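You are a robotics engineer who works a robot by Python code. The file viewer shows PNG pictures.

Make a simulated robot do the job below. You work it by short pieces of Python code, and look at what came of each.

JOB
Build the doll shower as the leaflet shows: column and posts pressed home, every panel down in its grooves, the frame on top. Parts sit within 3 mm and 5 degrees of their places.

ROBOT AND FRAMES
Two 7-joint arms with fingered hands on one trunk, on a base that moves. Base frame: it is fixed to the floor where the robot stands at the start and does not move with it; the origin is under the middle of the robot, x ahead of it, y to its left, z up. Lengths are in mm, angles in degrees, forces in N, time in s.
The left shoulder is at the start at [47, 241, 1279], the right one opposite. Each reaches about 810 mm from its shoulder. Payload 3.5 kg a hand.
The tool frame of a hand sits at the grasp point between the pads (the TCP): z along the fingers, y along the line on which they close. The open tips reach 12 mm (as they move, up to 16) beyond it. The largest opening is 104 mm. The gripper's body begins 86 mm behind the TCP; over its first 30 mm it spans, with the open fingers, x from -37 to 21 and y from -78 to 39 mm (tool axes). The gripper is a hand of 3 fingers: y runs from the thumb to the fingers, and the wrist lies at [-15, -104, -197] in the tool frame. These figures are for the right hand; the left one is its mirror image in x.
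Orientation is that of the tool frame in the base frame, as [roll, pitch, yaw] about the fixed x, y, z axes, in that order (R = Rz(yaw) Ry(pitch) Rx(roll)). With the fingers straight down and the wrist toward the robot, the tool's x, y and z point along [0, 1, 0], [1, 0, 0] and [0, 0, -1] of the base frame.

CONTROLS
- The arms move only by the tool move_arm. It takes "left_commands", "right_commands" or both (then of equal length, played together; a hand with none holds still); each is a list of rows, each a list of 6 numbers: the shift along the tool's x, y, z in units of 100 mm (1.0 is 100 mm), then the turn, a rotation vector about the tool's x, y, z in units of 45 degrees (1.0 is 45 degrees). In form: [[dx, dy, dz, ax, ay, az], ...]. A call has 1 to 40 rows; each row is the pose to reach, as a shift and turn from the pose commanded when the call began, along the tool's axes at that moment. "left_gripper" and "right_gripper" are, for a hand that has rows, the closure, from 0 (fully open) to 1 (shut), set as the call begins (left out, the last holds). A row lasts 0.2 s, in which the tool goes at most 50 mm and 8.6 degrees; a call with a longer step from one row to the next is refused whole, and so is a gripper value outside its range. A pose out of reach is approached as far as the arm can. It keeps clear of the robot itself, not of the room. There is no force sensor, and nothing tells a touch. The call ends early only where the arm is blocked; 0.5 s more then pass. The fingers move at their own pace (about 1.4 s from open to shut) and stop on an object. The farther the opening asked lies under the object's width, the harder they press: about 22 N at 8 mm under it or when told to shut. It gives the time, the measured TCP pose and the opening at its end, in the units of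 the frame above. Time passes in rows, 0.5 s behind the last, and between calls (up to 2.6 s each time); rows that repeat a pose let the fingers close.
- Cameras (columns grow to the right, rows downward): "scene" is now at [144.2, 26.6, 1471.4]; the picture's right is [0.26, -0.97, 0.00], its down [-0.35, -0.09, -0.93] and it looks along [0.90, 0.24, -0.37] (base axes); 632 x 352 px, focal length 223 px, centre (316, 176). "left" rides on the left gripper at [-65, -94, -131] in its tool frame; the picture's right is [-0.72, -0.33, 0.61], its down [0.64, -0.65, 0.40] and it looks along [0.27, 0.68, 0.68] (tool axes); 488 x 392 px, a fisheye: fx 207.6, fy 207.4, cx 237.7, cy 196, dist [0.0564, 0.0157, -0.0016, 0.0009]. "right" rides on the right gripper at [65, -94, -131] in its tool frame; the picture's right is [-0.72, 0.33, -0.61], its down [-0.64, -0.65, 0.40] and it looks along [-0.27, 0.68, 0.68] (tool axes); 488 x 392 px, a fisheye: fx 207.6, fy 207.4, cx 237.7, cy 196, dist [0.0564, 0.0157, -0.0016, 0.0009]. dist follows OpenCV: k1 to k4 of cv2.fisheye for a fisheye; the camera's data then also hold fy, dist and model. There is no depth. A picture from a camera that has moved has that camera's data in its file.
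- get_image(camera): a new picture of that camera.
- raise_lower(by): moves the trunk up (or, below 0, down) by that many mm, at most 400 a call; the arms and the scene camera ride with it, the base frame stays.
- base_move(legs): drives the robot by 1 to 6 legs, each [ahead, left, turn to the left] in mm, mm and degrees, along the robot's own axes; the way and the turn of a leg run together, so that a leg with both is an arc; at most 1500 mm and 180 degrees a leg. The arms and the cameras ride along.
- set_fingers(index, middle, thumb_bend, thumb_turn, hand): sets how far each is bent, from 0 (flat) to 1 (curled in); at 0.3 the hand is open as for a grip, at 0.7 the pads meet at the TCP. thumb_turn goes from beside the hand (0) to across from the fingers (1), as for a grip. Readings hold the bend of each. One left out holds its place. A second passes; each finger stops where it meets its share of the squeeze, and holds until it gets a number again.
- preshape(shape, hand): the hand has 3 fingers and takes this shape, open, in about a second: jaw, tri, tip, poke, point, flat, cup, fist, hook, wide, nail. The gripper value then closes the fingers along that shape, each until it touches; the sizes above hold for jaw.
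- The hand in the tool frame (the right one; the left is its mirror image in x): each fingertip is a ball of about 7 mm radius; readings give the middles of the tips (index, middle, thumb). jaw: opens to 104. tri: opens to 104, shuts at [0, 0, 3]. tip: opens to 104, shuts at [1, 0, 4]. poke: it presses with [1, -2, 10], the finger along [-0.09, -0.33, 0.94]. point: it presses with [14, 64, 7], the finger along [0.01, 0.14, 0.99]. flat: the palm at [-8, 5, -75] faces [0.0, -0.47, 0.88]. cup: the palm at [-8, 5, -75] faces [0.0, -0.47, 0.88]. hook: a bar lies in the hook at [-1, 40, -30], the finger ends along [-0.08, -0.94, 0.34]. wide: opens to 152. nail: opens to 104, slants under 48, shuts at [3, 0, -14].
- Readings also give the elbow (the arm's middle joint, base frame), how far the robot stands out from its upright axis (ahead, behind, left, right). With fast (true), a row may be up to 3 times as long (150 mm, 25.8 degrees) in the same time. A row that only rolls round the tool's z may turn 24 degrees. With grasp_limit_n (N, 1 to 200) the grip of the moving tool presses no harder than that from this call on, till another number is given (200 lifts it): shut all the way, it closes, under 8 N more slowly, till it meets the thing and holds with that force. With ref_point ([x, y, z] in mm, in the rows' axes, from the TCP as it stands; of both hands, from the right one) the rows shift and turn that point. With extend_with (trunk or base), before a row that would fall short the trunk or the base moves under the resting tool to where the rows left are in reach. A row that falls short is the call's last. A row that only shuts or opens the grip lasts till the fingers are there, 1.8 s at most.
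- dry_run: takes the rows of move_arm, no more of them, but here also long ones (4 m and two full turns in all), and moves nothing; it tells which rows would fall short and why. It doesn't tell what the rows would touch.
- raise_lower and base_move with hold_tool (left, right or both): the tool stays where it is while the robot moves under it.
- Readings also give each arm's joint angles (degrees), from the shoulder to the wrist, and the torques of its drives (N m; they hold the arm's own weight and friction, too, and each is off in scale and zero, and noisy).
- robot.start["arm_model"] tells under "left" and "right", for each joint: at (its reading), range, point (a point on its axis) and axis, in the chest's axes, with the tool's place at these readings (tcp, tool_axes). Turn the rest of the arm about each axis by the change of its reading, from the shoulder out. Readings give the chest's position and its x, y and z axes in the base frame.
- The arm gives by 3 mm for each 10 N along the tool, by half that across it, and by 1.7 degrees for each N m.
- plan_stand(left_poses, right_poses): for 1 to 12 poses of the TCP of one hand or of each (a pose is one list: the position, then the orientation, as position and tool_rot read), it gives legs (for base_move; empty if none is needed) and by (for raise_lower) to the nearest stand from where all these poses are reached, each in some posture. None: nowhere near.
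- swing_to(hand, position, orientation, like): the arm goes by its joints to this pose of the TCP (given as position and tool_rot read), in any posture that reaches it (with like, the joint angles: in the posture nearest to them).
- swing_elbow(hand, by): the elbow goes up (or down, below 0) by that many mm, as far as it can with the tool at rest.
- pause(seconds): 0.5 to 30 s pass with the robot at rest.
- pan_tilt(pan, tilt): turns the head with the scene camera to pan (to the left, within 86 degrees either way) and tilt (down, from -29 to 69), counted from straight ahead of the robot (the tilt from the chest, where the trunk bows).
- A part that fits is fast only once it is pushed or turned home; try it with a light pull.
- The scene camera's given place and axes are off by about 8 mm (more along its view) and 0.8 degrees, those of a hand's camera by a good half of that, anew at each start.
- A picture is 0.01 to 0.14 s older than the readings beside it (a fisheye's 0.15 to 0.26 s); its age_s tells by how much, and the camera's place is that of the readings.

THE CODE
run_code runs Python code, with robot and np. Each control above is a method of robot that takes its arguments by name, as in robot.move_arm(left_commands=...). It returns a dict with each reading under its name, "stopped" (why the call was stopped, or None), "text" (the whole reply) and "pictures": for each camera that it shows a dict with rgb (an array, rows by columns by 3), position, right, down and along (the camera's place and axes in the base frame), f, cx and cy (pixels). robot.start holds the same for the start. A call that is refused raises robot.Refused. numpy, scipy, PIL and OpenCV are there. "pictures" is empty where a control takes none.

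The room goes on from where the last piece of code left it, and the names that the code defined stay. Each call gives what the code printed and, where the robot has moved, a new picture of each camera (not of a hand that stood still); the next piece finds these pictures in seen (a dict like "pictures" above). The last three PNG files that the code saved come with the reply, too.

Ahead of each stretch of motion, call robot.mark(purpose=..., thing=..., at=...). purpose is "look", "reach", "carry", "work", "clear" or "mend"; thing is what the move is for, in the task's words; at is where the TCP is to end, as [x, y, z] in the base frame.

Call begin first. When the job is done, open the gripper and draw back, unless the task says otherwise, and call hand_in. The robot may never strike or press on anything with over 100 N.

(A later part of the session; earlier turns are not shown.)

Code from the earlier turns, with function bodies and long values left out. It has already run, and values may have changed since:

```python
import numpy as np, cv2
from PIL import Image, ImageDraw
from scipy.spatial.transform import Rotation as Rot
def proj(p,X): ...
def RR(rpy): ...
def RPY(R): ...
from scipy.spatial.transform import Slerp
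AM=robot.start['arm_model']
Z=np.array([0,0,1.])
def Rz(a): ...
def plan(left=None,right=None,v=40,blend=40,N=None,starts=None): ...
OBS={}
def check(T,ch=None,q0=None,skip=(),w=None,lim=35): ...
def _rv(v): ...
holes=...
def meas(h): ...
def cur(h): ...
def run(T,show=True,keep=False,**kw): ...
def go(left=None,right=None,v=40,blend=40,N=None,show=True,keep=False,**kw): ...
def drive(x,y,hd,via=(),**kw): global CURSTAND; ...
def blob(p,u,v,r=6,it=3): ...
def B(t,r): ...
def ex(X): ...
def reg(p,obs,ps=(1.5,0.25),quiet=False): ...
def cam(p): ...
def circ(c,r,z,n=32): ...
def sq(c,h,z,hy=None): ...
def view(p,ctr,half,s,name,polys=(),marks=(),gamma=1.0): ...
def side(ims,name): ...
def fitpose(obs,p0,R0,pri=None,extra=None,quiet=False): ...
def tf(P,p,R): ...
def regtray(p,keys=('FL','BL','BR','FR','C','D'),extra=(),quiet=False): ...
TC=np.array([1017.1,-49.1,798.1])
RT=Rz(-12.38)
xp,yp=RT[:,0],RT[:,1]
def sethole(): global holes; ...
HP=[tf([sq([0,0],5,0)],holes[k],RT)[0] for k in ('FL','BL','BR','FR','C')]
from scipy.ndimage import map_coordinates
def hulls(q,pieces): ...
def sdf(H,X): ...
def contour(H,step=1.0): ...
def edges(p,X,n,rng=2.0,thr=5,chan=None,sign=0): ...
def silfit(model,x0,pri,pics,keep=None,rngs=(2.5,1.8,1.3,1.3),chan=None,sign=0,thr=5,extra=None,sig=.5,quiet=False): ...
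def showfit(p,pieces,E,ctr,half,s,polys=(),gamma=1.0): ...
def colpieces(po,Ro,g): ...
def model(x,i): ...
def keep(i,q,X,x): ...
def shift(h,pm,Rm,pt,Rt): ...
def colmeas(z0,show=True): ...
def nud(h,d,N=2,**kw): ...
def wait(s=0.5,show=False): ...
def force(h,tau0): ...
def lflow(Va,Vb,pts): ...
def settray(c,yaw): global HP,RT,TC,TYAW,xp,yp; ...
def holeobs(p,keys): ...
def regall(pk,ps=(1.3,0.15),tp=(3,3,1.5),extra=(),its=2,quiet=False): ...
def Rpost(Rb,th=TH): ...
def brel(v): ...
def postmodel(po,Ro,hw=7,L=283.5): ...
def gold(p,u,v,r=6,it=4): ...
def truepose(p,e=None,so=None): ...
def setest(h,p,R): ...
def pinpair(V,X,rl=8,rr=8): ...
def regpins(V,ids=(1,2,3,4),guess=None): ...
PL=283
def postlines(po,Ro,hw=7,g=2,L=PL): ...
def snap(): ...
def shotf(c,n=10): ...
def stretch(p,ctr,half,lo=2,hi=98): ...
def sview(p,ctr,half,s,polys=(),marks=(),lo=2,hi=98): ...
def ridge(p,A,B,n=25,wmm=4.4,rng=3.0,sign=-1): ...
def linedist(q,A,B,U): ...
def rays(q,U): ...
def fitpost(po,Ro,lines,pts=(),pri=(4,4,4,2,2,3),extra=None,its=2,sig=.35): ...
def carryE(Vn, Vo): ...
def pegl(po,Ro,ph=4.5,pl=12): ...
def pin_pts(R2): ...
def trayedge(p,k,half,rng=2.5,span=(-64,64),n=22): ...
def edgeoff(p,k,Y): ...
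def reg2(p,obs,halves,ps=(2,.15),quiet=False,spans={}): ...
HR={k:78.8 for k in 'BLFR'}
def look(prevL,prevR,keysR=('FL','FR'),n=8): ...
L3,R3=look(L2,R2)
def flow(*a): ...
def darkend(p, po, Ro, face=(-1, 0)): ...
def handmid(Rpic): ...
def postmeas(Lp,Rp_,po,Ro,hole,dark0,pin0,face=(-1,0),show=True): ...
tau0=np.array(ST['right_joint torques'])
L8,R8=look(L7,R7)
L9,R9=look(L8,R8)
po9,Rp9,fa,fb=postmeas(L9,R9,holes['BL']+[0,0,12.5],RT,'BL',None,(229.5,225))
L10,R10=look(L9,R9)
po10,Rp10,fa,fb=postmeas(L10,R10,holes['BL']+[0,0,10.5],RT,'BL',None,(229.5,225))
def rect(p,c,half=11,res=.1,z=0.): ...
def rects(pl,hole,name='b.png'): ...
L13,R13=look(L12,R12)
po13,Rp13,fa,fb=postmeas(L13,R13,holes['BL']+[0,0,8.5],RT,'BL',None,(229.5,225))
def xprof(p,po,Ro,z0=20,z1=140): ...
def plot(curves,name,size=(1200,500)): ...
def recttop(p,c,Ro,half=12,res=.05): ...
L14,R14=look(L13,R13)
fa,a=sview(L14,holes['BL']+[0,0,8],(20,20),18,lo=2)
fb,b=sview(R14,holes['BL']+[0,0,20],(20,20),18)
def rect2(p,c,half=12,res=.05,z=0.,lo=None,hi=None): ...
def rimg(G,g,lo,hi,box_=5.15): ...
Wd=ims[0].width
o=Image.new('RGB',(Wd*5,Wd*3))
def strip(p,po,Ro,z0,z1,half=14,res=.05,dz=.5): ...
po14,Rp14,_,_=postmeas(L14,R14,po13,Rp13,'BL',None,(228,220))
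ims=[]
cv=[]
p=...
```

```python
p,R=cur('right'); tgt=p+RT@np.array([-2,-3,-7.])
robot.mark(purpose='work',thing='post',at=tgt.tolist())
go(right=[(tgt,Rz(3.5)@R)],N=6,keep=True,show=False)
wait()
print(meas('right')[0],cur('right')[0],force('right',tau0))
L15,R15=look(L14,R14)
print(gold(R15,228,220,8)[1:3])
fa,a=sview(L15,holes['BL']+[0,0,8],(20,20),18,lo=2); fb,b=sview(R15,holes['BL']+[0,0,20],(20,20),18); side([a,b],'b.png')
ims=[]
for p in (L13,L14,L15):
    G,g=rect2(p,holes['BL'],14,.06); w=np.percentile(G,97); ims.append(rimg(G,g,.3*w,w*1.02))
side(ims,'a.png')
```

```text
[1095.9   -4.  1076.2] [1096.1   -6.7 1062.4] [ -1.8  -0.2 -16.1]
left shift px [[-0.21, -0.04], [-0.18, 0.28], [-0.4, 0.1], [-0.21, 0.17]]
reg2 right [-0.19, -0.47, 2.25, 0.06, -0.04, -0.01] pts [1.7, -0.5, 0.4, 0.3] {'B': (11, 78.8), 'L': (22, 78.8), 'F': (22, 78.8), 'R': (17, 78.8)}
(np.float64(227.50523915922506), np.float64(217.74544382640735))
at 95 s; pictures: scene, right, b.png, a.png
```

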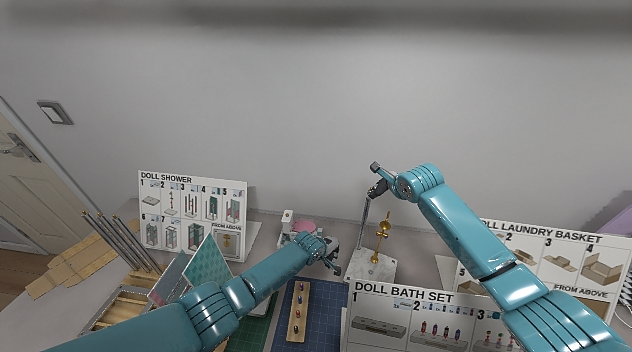

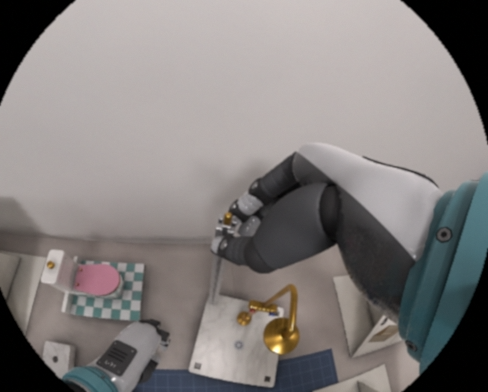

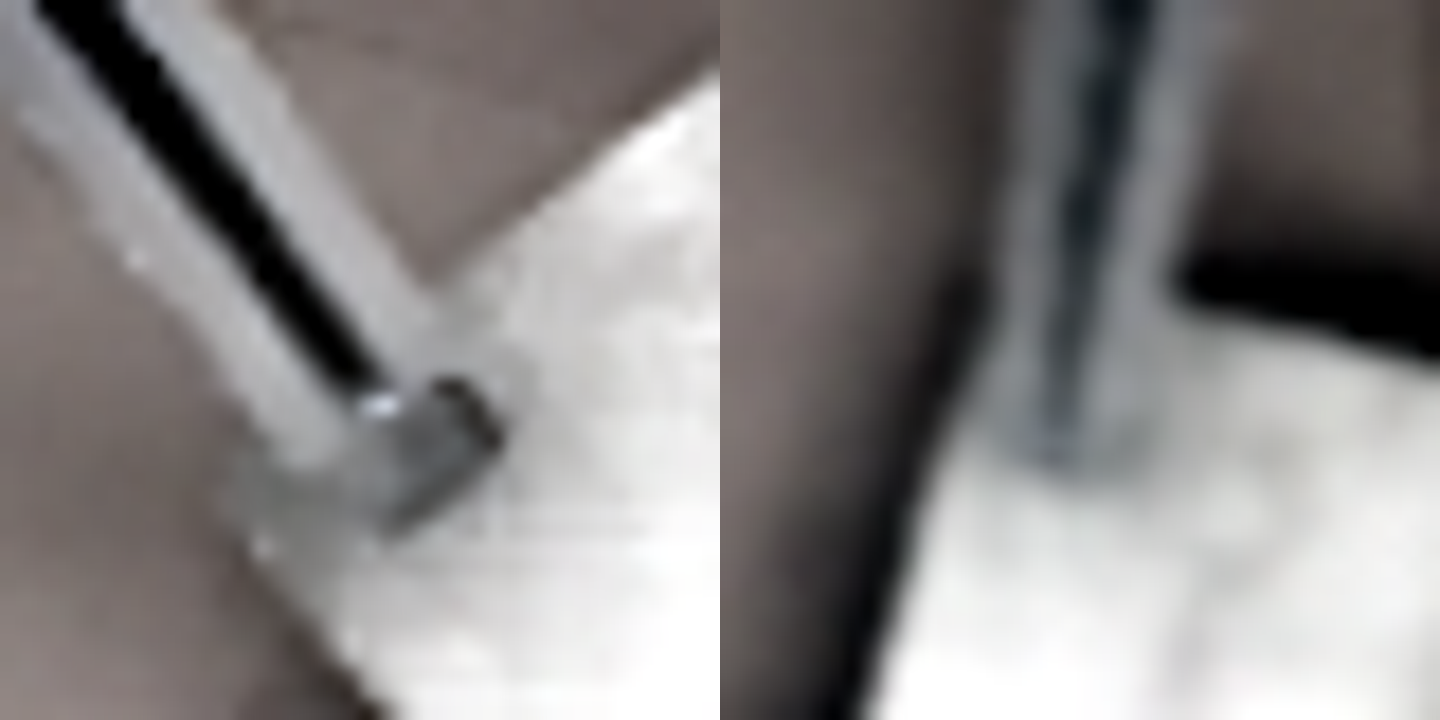

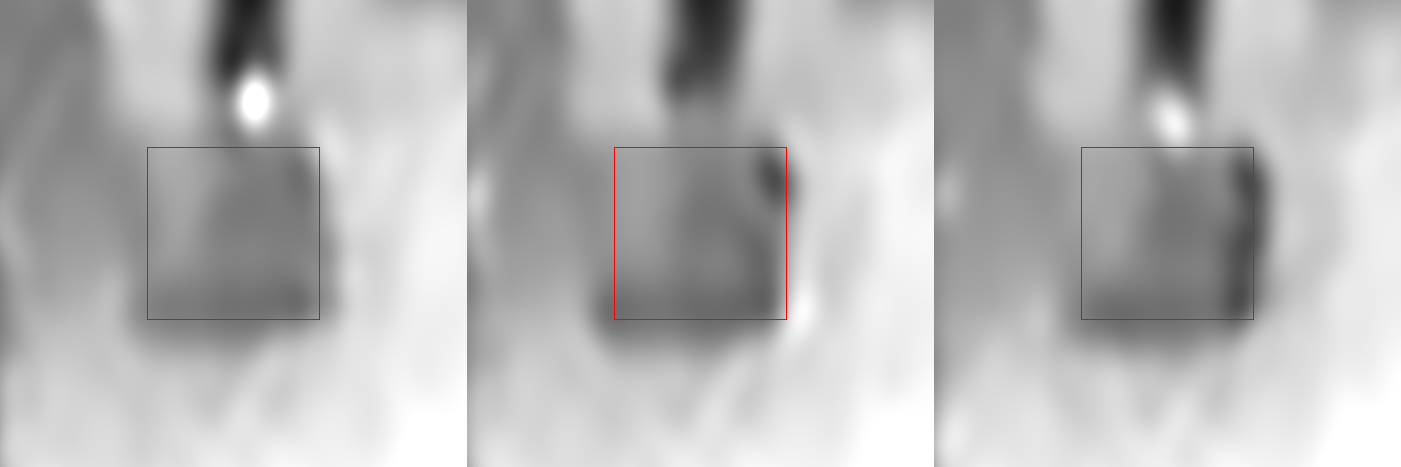

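```python
p,R=cur('right'); t1=np.array([p[0],p[1],1079.5]); tgt=t1+RT@np.array([2.3,-0.5,1.0])
robot.mark(purpose='mend',thing='post',at=tgt.tolist())
go(right=[(t1,R),(tgt,R)],N=5,blend=3,keep=True,show=False)
wait()
print(meas('right')[0],cur('right')[0],force('right',tau0))
L16,R16=look(L15,R15)
print(gold(R16,228,220,8)[1:3])
ims=[]
for p in (L10,L13,L15,L16):
    G,g=rect2(p,holes['BL'],16,.07); w=np.percentile(G,97); ims.append(rimg(G,g,.3*w,w*1.02))
po16,Rp16,_,_=postmeas(L16,R16,po14,Rp14,'BL',None,(228,220))
side(ims,'c.png')
```

```text
[1094.7   -4.3 1082.4] [1098.2   -7.7 1080.5] [-0.7 -0.4  0.4]
left shift px [[0.82, 0.24], [0.54, -0.38], [1.04, -0.11], [0.68, -0.21]]
reg2 right [0.76, -0.56, 1.47, 0.07, -0.02, -0.05] pts [1.3, -0.3, 0.1, -0.0] {'B': (11, 78.7), 'L': (22, 78.8), 'F': (22, 78.7), 'R': (17, 78.7)}
(np.float64(227.94551007566838), np.float64(221.11210635967797))
fit res [-2.8, 1.6, -2.2, -0.4, 0.6, 0.8, 0.2, 0.0, -0.1, -0.5, -0.4, -0.8, -1.5, -2.1, -3.0, -3.7, -4.3, -1.1, -0.9, 0.0, 0.6, 0.6, 0.2, 0.5, -0.4, -0.6] sd [1.54, 0.58, 1.15, 0.14, 0.22, 0.53]
fit res [-2.9, 1.5, -1.9, -0.3, 0.4, 0.8, 0.3, 0.2, -0.5, 0.1, -0.4, -0.3, -0.7, -1.5, -2.0, -3.0, -3.5, -4.1, -1.1, -0.9, 0.0, -0.1, 0.1, -0.0, 0.0, 0.0, -0.5] sd [1.51, 0.56, 1.13, 0.13, 0.21, 0.52]
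foot [-0.2  4.4 11.2] tilt [ 0.4  0.7 -0.6]
at 96 s; pictures: scene, right, a.png, b.png, c.png
```

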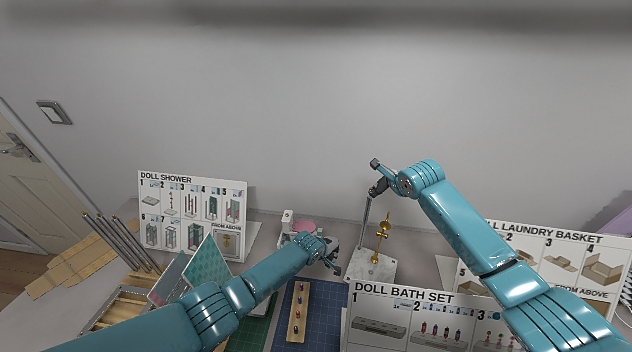

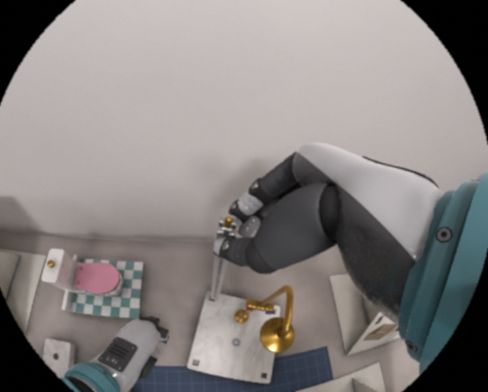

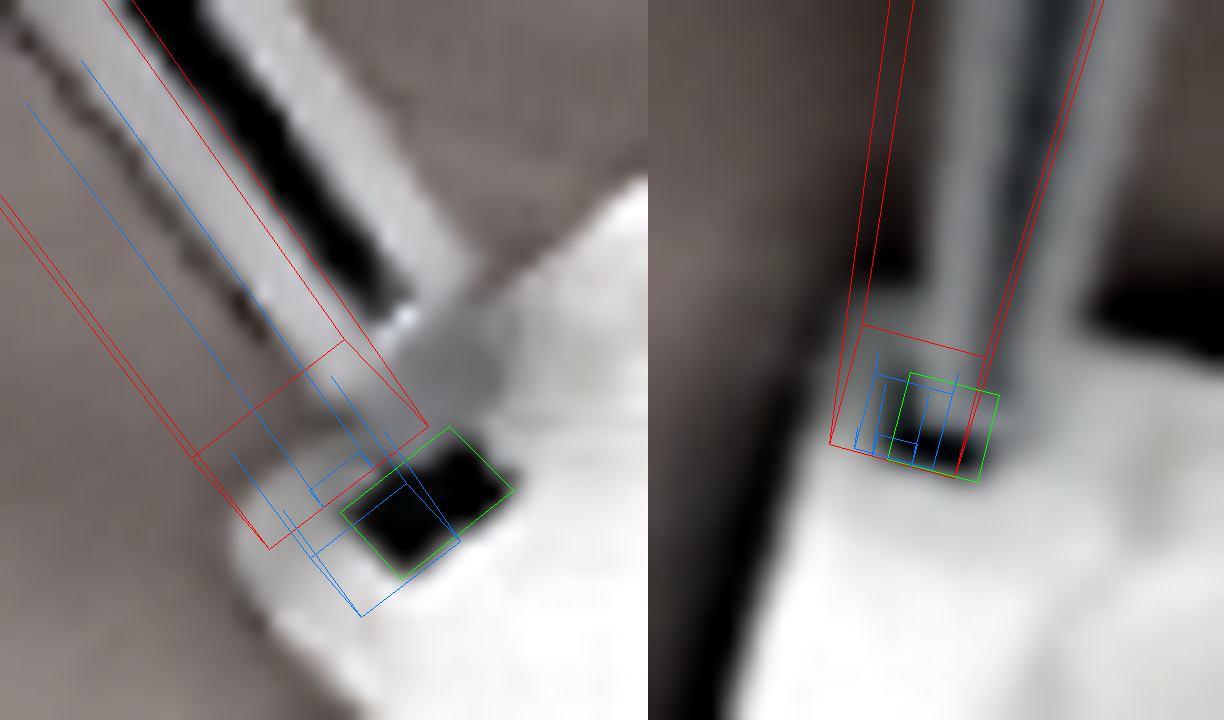

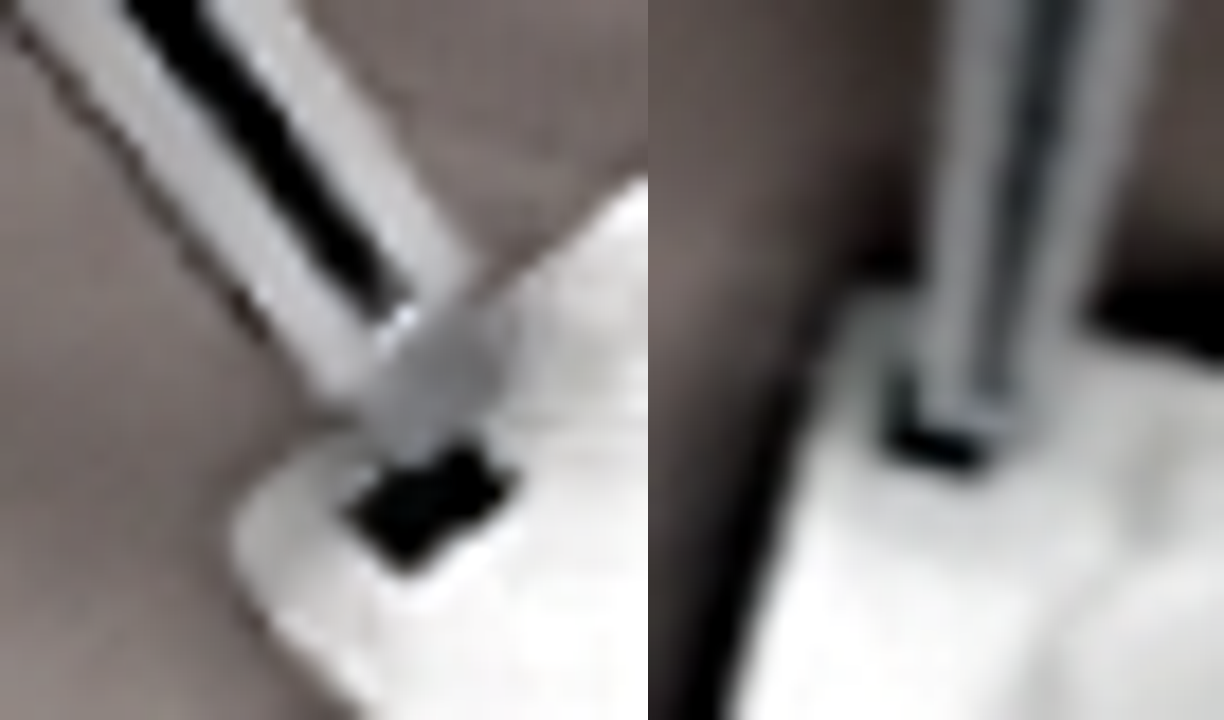

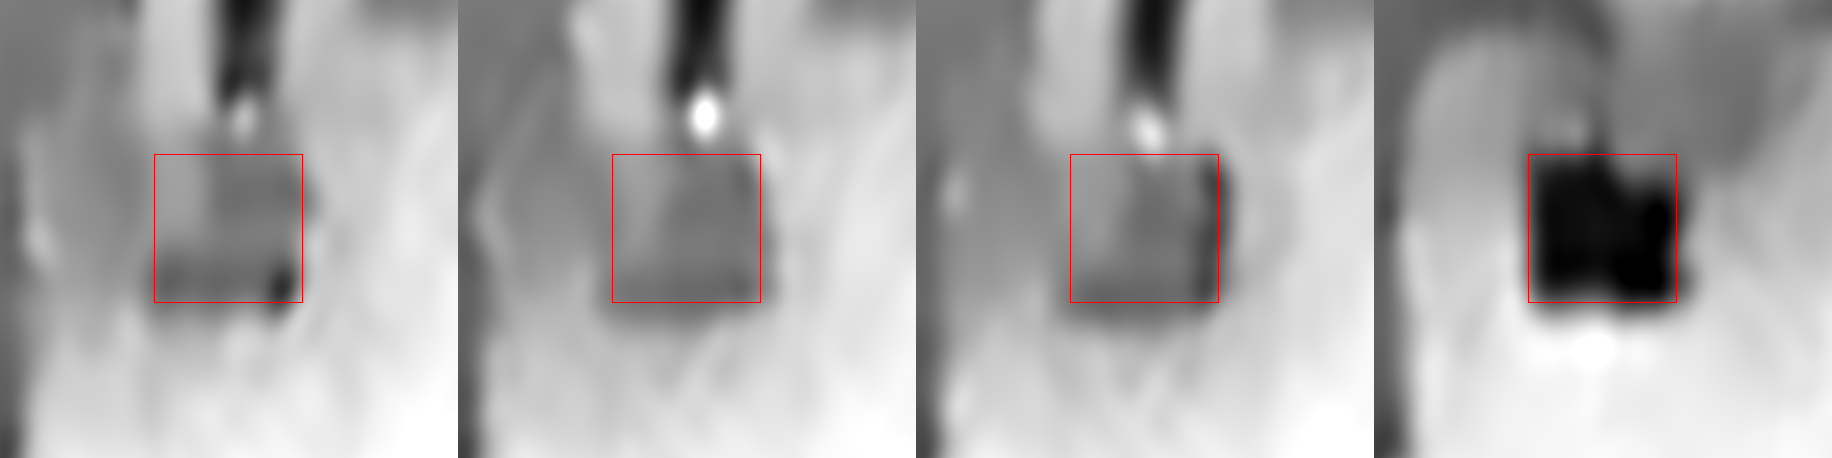

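```python
for nm in ['V%d'%i for i in range(5,18)]:
    v=globals()[nm]; p=v[list(v)[0]]
    print(nm,list(v),{h:(np.round(p['tools'][h][0],1).tolist(),np.round(p['cmd'][h][0],1).tolist() if 'cmd' in p else None) for h in ('right','left')})
for i in range(2,17):
    p=globals()['R%d'%i]; print(i,np.round(RT.T@(p['tools']['right'][0]-holes['BL']),1),np.round(RT.T@(p['cmd']['right'][0]-holes['BL']),1),np.round(RT.T@(truepose(p)[0]-holes['BL']),1))
ims=[]
for p,c in ((L3,holes['BL']+[0,0,4]+4*yp),(L8,holes['BL']+[0,0,6]),(L16,holes['BL']+[0,0,8]+4*xp-4*yp)):
    f,im=sview(p,c,(13,13),24,lo=2); ims.append(im.rotate(-37,Image.BICUBIC))
side(ims,'a.png')
```

```text
V5 ['right', 'left', 'scene'] {'right': ([688.0, 422.3, 1114.6], None), 'left': ([725.9, 789.5, 1140.8], None)}
V6 ['right', 'left', 'scene'] {'right': ([669.2, 509.5, 1187.5], None), 'left': ([740.3, 770.3, 1175.7], None)}
V7 ['right', 'left', 'scene'] {'right': ([850.7, 102.2, 1187.4], None), 'left': ([920.2, 362.9, 1175.6], None)}
V8 ['left', 'right', 'scene'] {'right': ([1038.2, -53.8, 1116.2], [1037.9, -53.3, 1116.7]), 'left': ([966.1, 214.4, 1000.1], [965.6, 214.7, 1000.1])}
V9 ['left', 'right', 'scene'] {'right': ([1037.8, -52.3, 1086.4], [1038.2, -53.2, 1085.8]), 'left': ([994.0, 95.7, 838.3], [994.6, 95.5, 838.2])}
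V10 ['left', 'right'] {'right': ([1035.2, -52.6, 1065.6], [1036.9, -52.6, 1064.7]), 'left': ([994.0, 95.9, 838.5], [994.6, 95.5, 838.2])}
V11 ['left', 'right'] {'right': ([1035.4, -53.8, 1063.6], [1036.0, -54.4, 1063.0]), 'left': ([994.1, 95.9, 838.5], [994.6, 95.5, 838.2])}
V12 ['left', 'right'] {'right': ([1035.5, -53.9, 1063.7], [1036.0, -54.4, 1063.0]), 'left': ([994.1, 95.8, 838.5], [994.6, 95.5, 838.2])}
V13 ['left', 'right'] {'right': ([1037.0, -54.0, 1055.9], [1035.7, -54.6, 1056.0]), 'left': ([994.1, 95.8, 838.5], [994.6, 95.5, 838.2])}
V14 ['left', 'right'] {'right': ([1034.4, -52.5, 1052.5], [1035.7, -54.6, 1047.5]), 'left': ([993.5, 96.2, 839.4], [994.6, 95.5, 838.2])}
V15 ['left', 'right'] {'right': ([1035.9, -50.3, 1051.4], [1035.7, -54.6, 1040.5]), 'left': ([993.2, 96.4, 839.6], [994.6, 95.5, 838.2])}
V16 ['left', 'right'] {'right': ([1035.9, -53.8, 1052.4], [1035.7, -54.6, 1055.0]), 'left': ([995.7, 97.4, 839.2], [994.6, 95.5, 838.2])}
V17 ['left', 'right'] {'right': ([1035.6, -54.2, 1051.6], [1035.7, -54.6, 1051.5]), 'left': ([995.4, 97.3, 839.2], [994.6, 95.5, 838.2])}
2 [ -0.4  -5.  287.3] [  0.8  -3.5 285.8] [  0.8  -4.8 287.1]
3 [  2.5  -3.1 284.5] [  2.3  -1.6 284.3] [  4.7  -3.8 283.1]
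4 [  2.5  -3.1 284.4] [  2.3  -1.6 284.3] [  4.6  -3.7 283.2]
5 [  0.6  -3.9 285.6] [  2.4  -5.4 284. ] [  2.8  -3.4 286.2]
6 [  0.3  -3.8 282.4] [  3.1  -5.3 278. ] [  2.3  -5.1 282.1]
7 [  0.4  -1.5 284.1] [  3.5  -3.  282.3] [  1.6  -0.7 283.8]
8 [  0.1  -1.1 287.3] [  3.5  -3.  285.3] [  1.6  -0.1 288.1]
9 [  0.6  -0.7 286.9] [  4.4  -1.7 283.3] [  1.7  -1.2 286.7]
10 [  2.   -0.1 282.4] [  4.9  -1.  279.8] [  3.   -1.6 282.2]
11 [  3.5   1.3 281.3] [  4.9  -1.6 275.8] [  4.5   0.9 281.1]
12 [  1.8  -0.7 285.4] [  4.9  -2.4 282.8] [  3.7  -1.  285.8]
13 [  3.1  -0.4 282.4] [  4.9  -2.2 278.3] [  4.4   0.4 282.3]
14 [  2.6   0.2 281.9] [  4.9  -2.2 271.3] [  3.7   1.6 282.2]
15 [  2.   -2.6 278.1] [  2.9  -5.2 264.3] [  3.9  -2.1 276.7]
16 [  0.9  -3.2 284.3] [  5.2  -5.7 282.4] [  2.6  -3.7 283.7]
at 96 s; pictures: a.png
```

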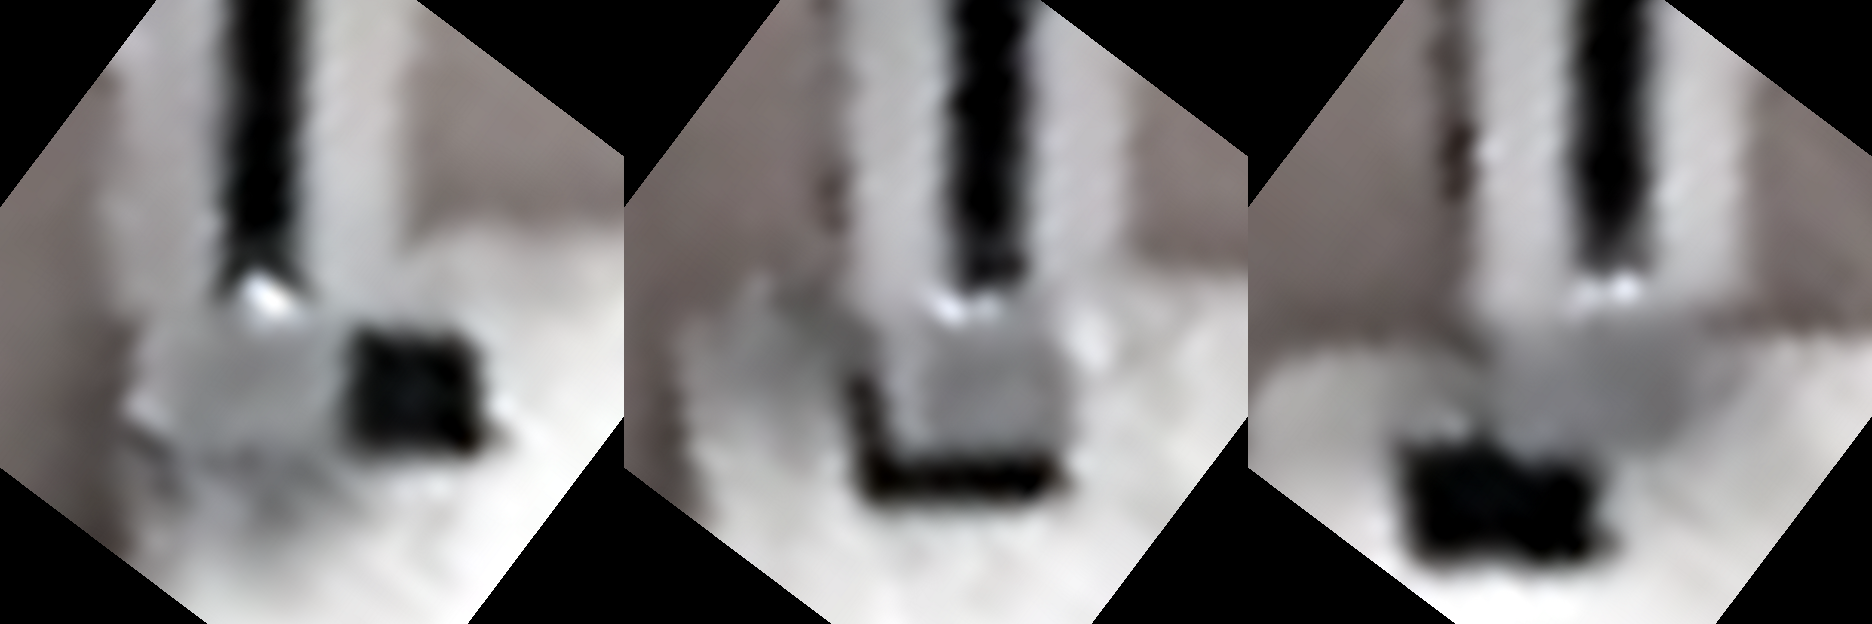

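```python
LP_=10.5
def pmeas(Lp,Rp_,po,Ro,hole,pin0=(228,221),face=(-1,0),faceR=(-1,0),show=True,zr=(15,150),useR=True,its=3,gripz=12):
    f=np.array([face[0],face[1],0.]); fr=np.array([faceR[0],faceR[1],0.]); mid=handmid(Rp_)
    for it in range(its):
        pts=[(4.5*f,darkend(Lp,po,Ro,face)),([0,0,PL+5.5],gold(Rp_,*pin0,8))]
        lines=[(Lp,7*f+[0,0,8],7*f+[0,0,150],14)]+([(Rp_,7*fr+[0,0,zr[0]],7*fr+[0,0,zr[1]],10)] if useR else [])
        import io,contextlib
        with contextlib.redirect_stdout(io.StringIO()) as buf:
            po,Ro=fitpost(po,Ro,lines,pts,extra=lambda p,R:(R.T@(mid-p)-[0,0,PL-gripz])/[1.5,1.5,1.5],pri=(4,4,2,2,2,.5),its=1)
    print(buf.getvalue().strip()[:400])
    tip=po-LP_*Ro[:,2]; cs=np.array([tip+Ro@[a*4.6,b*4.6,0] for a in (1,-1) for b in (1,-1)]); A_=cs[cs[:,2].argmin()]
    print('foot',RT.T@(po-holes[hole]),'tip',RT.T@(tip-holes[hole]),'low corner',RT.T@(A_-holes[hole]),'tilt',RPY(RT.T@Ro))
    if show:
        fa,a=sview(Lp,holes[hole]+[0,0,8],(18,18),18,[postlines(po,Ro),HP,pegl(po,Ro,4.6,LP_)],lo=2); fb,b=sview(Rp_,holes[hole]+[0,0,20],(16,18),18,[postlines(po,Ro),HP,pegl(po,Ro,4.6,LP_)])
        fa,c=sview(Lp,holes[hole]+[0,0,8],(18,18),18,lo=2); side([a,c,b],'a.png')
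    return po,Ro
po16,Rp16=pmeas(L16,R16,holes['BL']+RT@[5,-4.5,12],RT@RR([-.3,-.2,3.5]),'BL')
print(RT.T@(handmid(R16)-holes['BL']), Rp16.T@(handmid(R16)-po16)-[0,0,PL])
print(AM['right']['range'])
p,R=cur('right'); tip=po16-LP_*Rp16[:,2]
for u in ([-1,1],[1,1],[1,-1]):
    u3=RT@np.array(u+[0.])/2**.5; D=_rv(np.cross(Z,u3)*np.radians(16))
    print(u); check(plan(right=[(tip+D@(p-tip),D@R)]),skip=('cabin',))
```

```text
fit res [-1.0, 1.7, -0.6, -0.1, 0.1, 0.2, 0.1, 0.1, -0.0, 0.1, -0.1, -0.0, -0.1, -0.2, -0.0, 0.1, 0.1, 0.3, -0.3, -0.6, -0.8, -1.0, -0.9, -0.9, -0.9, -0.9, -0.6, -0.7, 0.3, -0.2, -2.8, -0.1, 0.0, 0.1, 0.0, 0.0, -0.2] sd [1.34, 0.53, 1.05, 0.11, 0.18, 0.5]
foot [ 4.2 -4.8 15.6] tip [ 4.4 -5.1  5.1] low corner [-0.5 -0.7  5. ] tilt [-1.4 -0.6  3.1]
[  1.6   1.1 282.3] [  0.5  -0.3 -16.2]
[[-66.0, 170.0], [-23.0, 147.0], [-147.0, 147.0], [2.0, 144.0], [-164.0, 164.0], [-115.0, 115.0], [-172.0, 172.0]]
[-1, 1]
right rows 4 ikerr 0.0 limit margin (24, 2) q [50.0, 1.0, -54.0, 75.0, -0.0, -73.0, 82.0] elbow [ 725.1 -178.  1189.8] {}
[1, 1]
right rows 4 ikerr 35.8 limit margin (5, 4) q [78.0, -15.0, -51.0, 7.0, 36.0, -50.0, 58.0] elbow [ 771.6  -94.5 1329.2] {'wall': (11, 'finger', 3)}
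[1, -1]
right rows 4 ikerr 0.0 limit margin (32, 2) q [61.0, 9.0, -32.0, 40.0, 47.0, -56.0, 48.0] elbow [ 759.1 -226.3 1245.8] {'column': (33, 'thumb', 0)}
at 96 s; pictures: a.png
```

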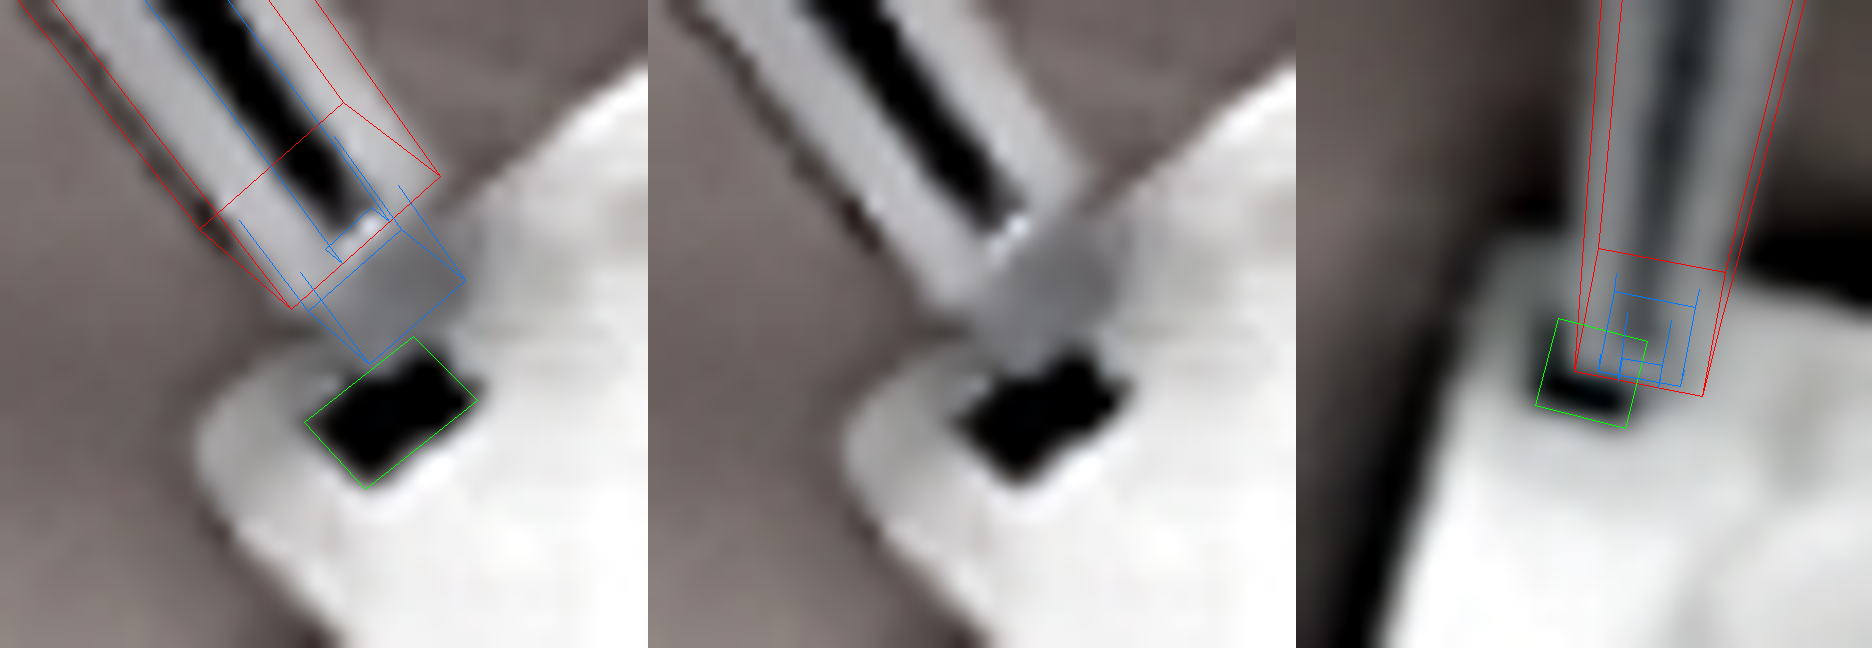

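```python
def lean(u,a): 
    u3=RT@np.array([u[0],u[1],0.]); u3/=np.linalg.norm(u3); return _rv(np.cross(Z,u3)*np.radians(a))
def arc(h,tip0,Ro0,tip1,Ro1,n=6,bump=0.):
    p,R=cur(h); sl=Slerp([0,1],Rot.from_matrix([Ro0,Ro1])); W_=[]
    for t in np.arange(1,n+1)/n:
        D=sl(t).as_matrix()@Ro0.T; tp_=tip0*(1-t)+tip1*t+Z*bump*np.sin(np.pi*t); W_.append((tp_+D@(p-tip0),D@R))
    return W_
tip0=holes['BL']+RT@[5.5,-5.1,3.0]; Ro1=lean([-1,1],16)@RT; tip1=holes['BL']+RT@[2.2,-2.2,4.8]
W_=arc('right',tip0,Rp16,tip1,Ro1,bump=2)
T=plan(right=W_,v=16,blend=0); T2=dict(T); T2['left']=[cur('left')]*len(T['right']); check(T2,skip=('cabin',))
robot.mark(purpose='carry',thing='post',at=W_[-1][0].tolist())
run(T,keep=True); wait()
def look2(refL,prevR,keysR=('FL','FR'),n=8): return look(refL,prevR,keysR,n)
L17,R17=look(L16,R16); print(force('right',tau0))
fa,c=sview(L17,holes['BL']+[0,0,8],(22,22),16,[postlines(tip1+LP_*Ro1[:,2],Ro1),HP],lo=2); fb,b=sview(R17,holes['BL']+[0,0,20],(22,22),16,[postlines(tip1+LP_*Ro1[:,2],Ro1),HP]); side([c,b],'b.png')
```

```text
right rows 8 ikerr 0.0 limit margin (24, 2) q [49.0, 1.0, -54.0, 76.0, -2.0, -75.0, 85.0] elbow [ 722.6 -179.1 1186.7] {}
left rows 8 ikerr 0.0 limit margin (24, 2) q [35.0, 2.0, -42.0, 48.0, 16.0, -38.0, 22.0] elbow [ 677.3  276.  1138.2] {}
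arm-arm 97
    right meas-cmd [-2.2  1.4  3.2] [0.27, -0.0, 0.18]
t 98.3 base [461.0, 48.5, -0.5] chest [472.1, 48.2, 1380.0] trunk [-475.0, 279.0]
  left [995.5, 95.8, 838.5] [-178.6, 5.6, 75.1] w 8.3 q [34.1, 1.2, -40.3, 47.9, 15.3, -38.6, 20.5] el [677.3, 273.5, 1137.0]
  right [1054.8, 56.4, 1076.5] [171.6, -22.6, 67.7] w 6.9 q [48.6, 1.4, -53.8, 77.4, -1.9, -75.3, 85.2] el [722.1, -178.4, 1187.0]
left shift px [[-0.28, 0.15], [-0.22, -0.02], [-0.15, 0.03], [-0.21, -0.02]]
reg2 right [0.5, -0.02, 2.11, 0.13, -0.01, -0.03] pts [-0.5, 0.3, -0.3, -0.2] {'B': (21, 78.8), 'L': (22, 78.9), 'F': (22, 78.8), 'R': (22, 78.8)}
[ 0.1  1.8 -1. ]
at 99 s; pictures: scene, right, b.png
```

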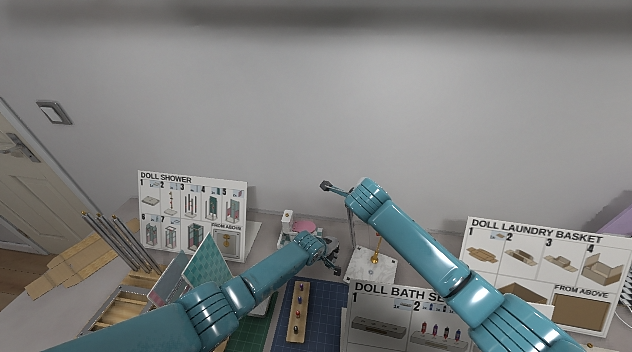

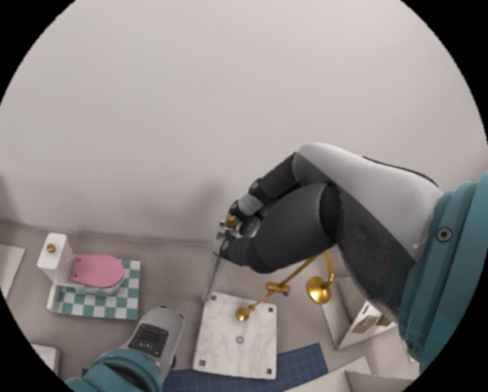

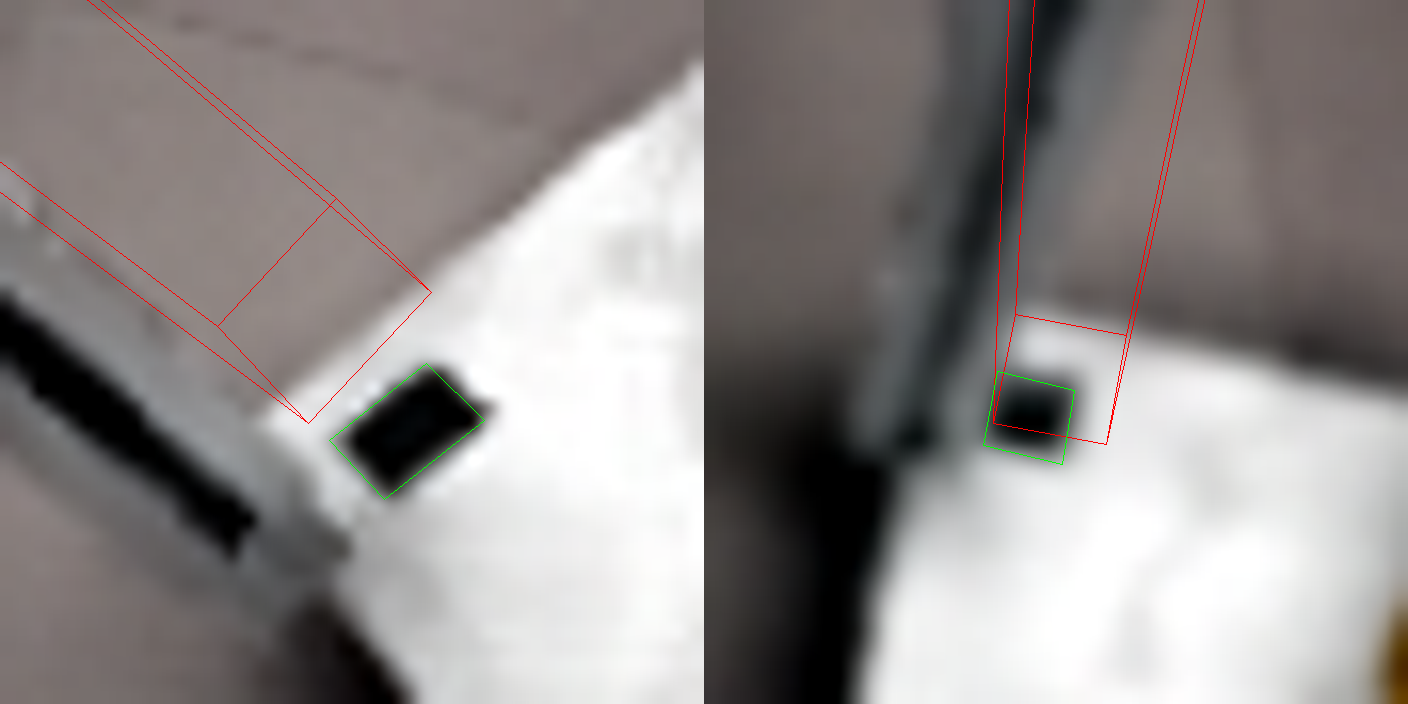

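```python
print([ (k,np.round(np.array(o[1:3])-proj(cam(L17),holes[k]),2).tolist()) for k in ('FL','BL','BR','FR','D') for X,o in holeobs(L17,(k,))])
print([ (k,np.round(np.array(o[1:3])-proj(cam(R17),holes[k]),2).tolist()) for k in ('FL','BL','BR','FR','D') for X,o in holeobs(R17,(k,))])
regall([(L17,('FL','BL','BR','FR','D')),(R17,('FL','BL','BR','FR','D'))],tp=(1,1,.5)); OBS.pop('cabin',None)
print([ (k,np.round(np.array(o[1:3])-proj(cam(L17),holes[k]),2).tolist()) for k in ('FL','BL','BR','FR','D') for X,o in holeobs(L17,(k,))])
print([ (k,np.round(np.array(o[1:3])-proj(cam(R17),holes[k]),2).tolist()) for k in ('FL','BL','BR','FR','D') for X,o in holeobs(R17,(k,))])
top=tip1+Ro1[:,2]*(LP_+PL); foot=tip1+LP_*Ro1[:,2]+RT@[-7,16,-2]; ez=(top-foot)/np.linalg.norm(top-foot); Rg=_rv(np.cross(Ro1[:,2],ez))@Ro1
po17,Rp17=pmeas(L17,R17,foot,Rg,'BL',pin0=(230,220))
```

```text
[('FL', [0.17, -0.11]), ('BL', [0.27, 0.11]), ('BR', [-0.01, -0.14]), ('FR', [0.28, 0.04]), ('D', [0.41, 0.02])]
[('FL', [0.1, -0.07]), ('BL', [-3.95, -1.54]), ('BR', [0.1, -0.27]), ('FR', [0.07, 0.03]), ('D', [0.27, 0.11])]
tray [1016.5  -47.3  798.1] -13.83 E [1.2, 0.6, 0.3, -0.0, 0.0, 0.0, -0.0, 0.9, 3.2, 0.1, 0.0, -0.0] res [0.5, 0.6, -0.1, -0.5, 0.8, 0.2, -0.7, -0.3, -0.6, -0.0, -1.3, -0.0, 20.5, 5.5, -0.5, -0.5, 0.1, -1.0, -0.9, -1.0]
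[('FL', [-0.1, -0.13]), ('BL', [0.03, 0.1]), ('BR', [-0.17, -0.04]), ('FR', [0.14, 0.06]), ('D', [0.21, 0.01])]
[('FL', [0.26, 0.01]), ('BL', [-4.1, -1.11]), ('BR', [0.1, 0.09]), ('FR', [-0.02, 0.2]), ('D', [0.32, 0.34])]
fit res [0.5, -0.0, -0.0, 0.0, 0.1, -0.0, -0.0, -0.2, -0.0, -0.3, -0.1, -0.1, -0.4, -0.2, -0.3, -0.4, -0.3, -0.5, 0.8, 0.6, 0.3, 0.4, 0.8, 0.8, 0.4, 0.3, 0.1, 0.5, 0.3, -0.3, -1.5, 0.0, -0.0, -0.0, 0.0, -0.0, 0.0] sd [1.08, 0.35, 0.9, 0.09, 0.14, 0.49]
foot [-6.1 15.9 10.7] tip [-4.3 14.6  0.4] low corner [-8.8 19.1 -0.9] tilt [-7.3 -9.5  0.7]
at 99 s; pictures: a.png
```

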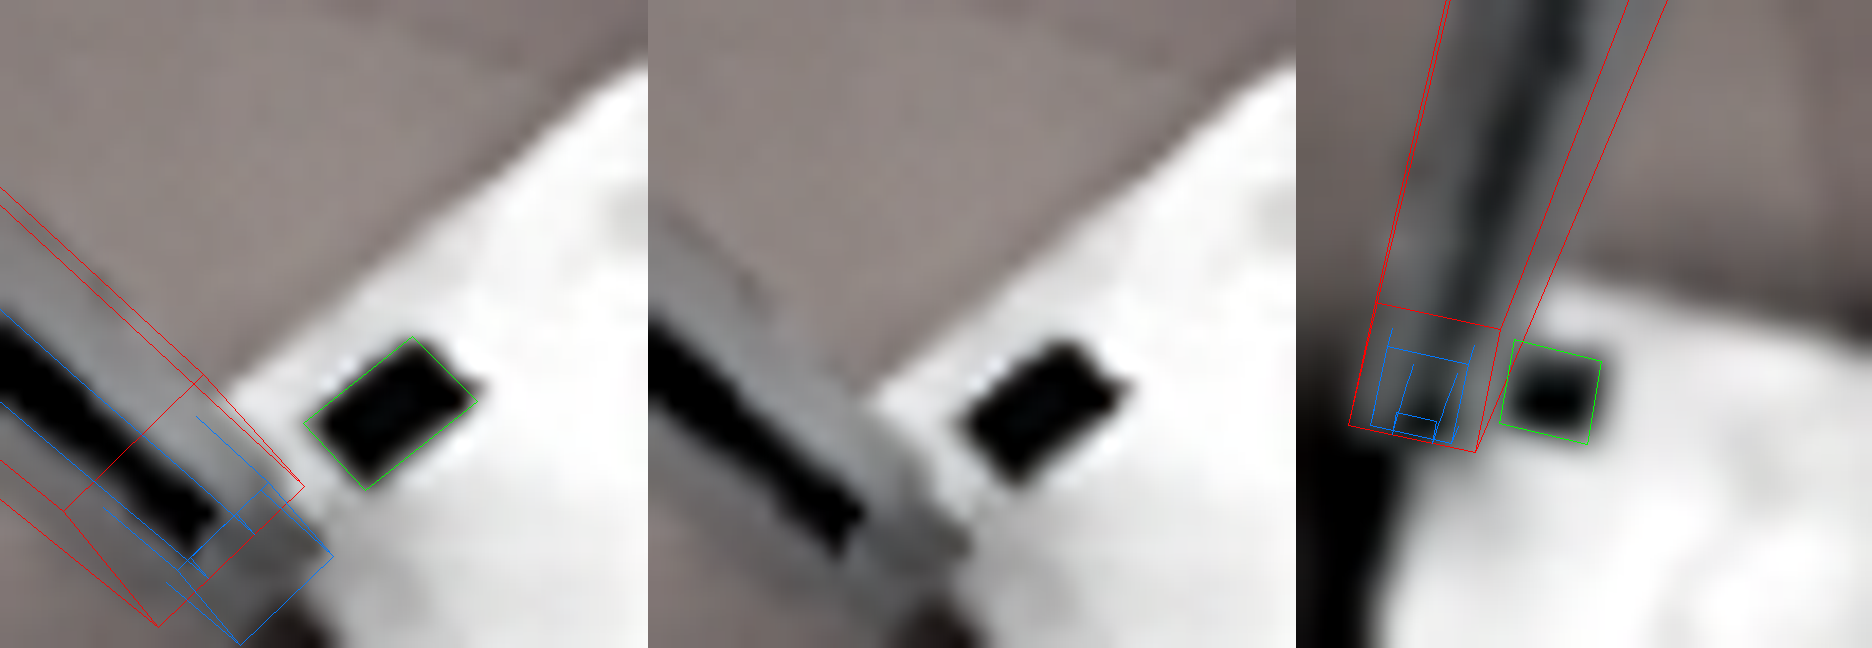

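```python
regall([(L17,('FL','BL','BR','FR','D')),(R17,('FL','BR','FR','D'))],tp=(1,1,.5)); OBS.pop('cabin',None)
reg2(R17,[(TC+RT@X,o) for X,o in holeobs(R17,('FL','BR','FR'))],HR)
LP_=10.0
po17,Rp17=pmeas(L17,R17,po17,Rp17,'BL',pin0=(230,220),show=False)
tip=po17-LP_*Rp17[:,2]; d=holes['BL']+RT@[2.6,-2.6,0]-tip; d[2]=2.5
p,R=cur('right')
robot.mark(purpose='carry',thing='post',at=(p+d).tolist())
go(right=[(p+[0,0,3.5]+.1*d*[1,1,0],R),(p+d,R)],N=6,blend=6,keep=True,show=False); wait()
L18,R18=look(L17,R17,('FL','FR','BR')); print(force('right',tau0))
po18,Rp18=pmeas(L18,R18,po17+d,Rp17,'BL',pin0=(230,220))
```

```text
tray [1016.3  -47.1  798.1] -13.86 E [1.1, 0.8, 0.1, -0.0, 0.0, 0.0, -0.1, -0.2, 1.6, 0.1, -0.0, 0.0] res [0.4, 0.7, -0.1, -0.5, 0.9, 0.2, -0.7, -0.3, -0.6, -0.0, 0.2, 0.0, -0.1, 0.9, 0.2, -0.7, -0.5, -0.5]
reg2 right [-0.03, -0.04, 1.8, 0.1, -0.03, -0.01] pts [-0.5, 0.4, -0.5, 1.2, -0.2, -0.3] {'B': (21, 78.7), 'L': (22, 78.9), 'F': (22, 78.8), 'R': (22, 78.8)}
fit res [0.1, -0.0, -0.1, 0.1, 0.2, 0.1, 0.1, -0.1, 0.1, -0.2, 0.1, 0.1, -0.2, -0.1, -0.1, -0.1, -0.1, -0.3, 0.3, 0.2, -0.2, 0.1, 0.3, 0.4, -0.0, -0.1, -0.2, 0.3, -0.3, -0.3, -0.6, -0.0, 0.0, 0.0, 0.0, 0.0, -0.0] sd [0.99, 0.33, 0.82, 0.09, 0.14, 0.49]
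foot [-6.1 16.  10.8] tip [-4.5 14.8  1.1] low corner [-9.  19.3 -0.3] tilt [-7.4 -9.3  0.7]
left shift px [[-0.03, 0.09], [0.0, -0.01], [0.03, 0.02], [0.03, 0.03]]
reg2 right [-0.15, 1.07, 1.55, 0.04, -0.01, 0.05] pts [-0.9, 0.3, -0.5, -0.4, -1.3, 0.7] {'B': (20, 78.7), 'L': (22, 79.0), 'F': (22, 78.8), 'R': (22, 78.7)}
[-0.8  1.7 -0.6]
code78:5: RuntimeWarning: Mean of empty slice.
  U=ridge(p,po+Ro@(7*f+[0,0,6]),po+Ro@(7*f+[0,0,40]),10,rng=2.5); c=U.mean(0); d=np.linalg.svd(U-c)[2][0]
numpy/_core/_methods.py:144: RuntimeWarning: invalid value encountered in scalar divide
  ret = ret.dtype.type(ret / rcount)
Traceback (most recent call last):
  File "code107", line 10, in <module>
    po18,Rp18=pmeas(L18,R18,po17+d,Rp17,'BL',pin0=(230,220))
              ~~~~~^^^^^^^^^^^^^^^^^^^^^^^^^^^^^^^^^^^^^^^^^
  File "code104", line 5, in pmeas
    pts=[(4.5*f,darkend(Lp,po,Ro,face)),([0,0,PL+5.5],gold(Rp_,*pin0,8))]
                ~~~~~~~^^^^^^^^^^^^^^^
  File "code78", line 5, in darkend
    U=ridge(p,po+Ro@(7*f+[0,0,6]),po+Ro@(7*f+[0,0,40]),10,rng=2.5); c=U.mean(0); d=np.linalg.svd(U-c)[2][0]
                                                                                   ~~~~~~~~~~~~~^^^^^
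numpy.linalg.LinAlgError: 1-dimensional array given. Array must be at least two-dimensional
at 101 s; pictures: scene, right
```

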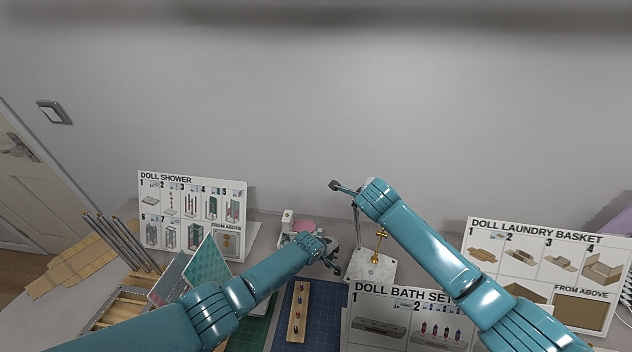

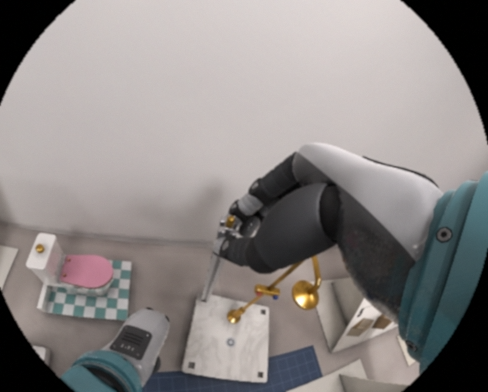

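```python
def both(Lp,Rp_,hole,po=None,Ro=None,name='b.png',half=22,s=16):
    pl_=[postlines(po,Ro),HP] if po is not None else [[],HP]
    fa,c=sview(Lp,holes[hole]+[0,0,8],(half,half),s,pl_,lo=2); fb,b=sview(Rp_,holes[hole]+[0,0,20],(half,half),s,pl_); side([c,b],name); return fa,fb
fa,fb=both(L18,R18,'BL',po17+d,Rp17)
```

```text
at 101 s; pictures: b.png
```

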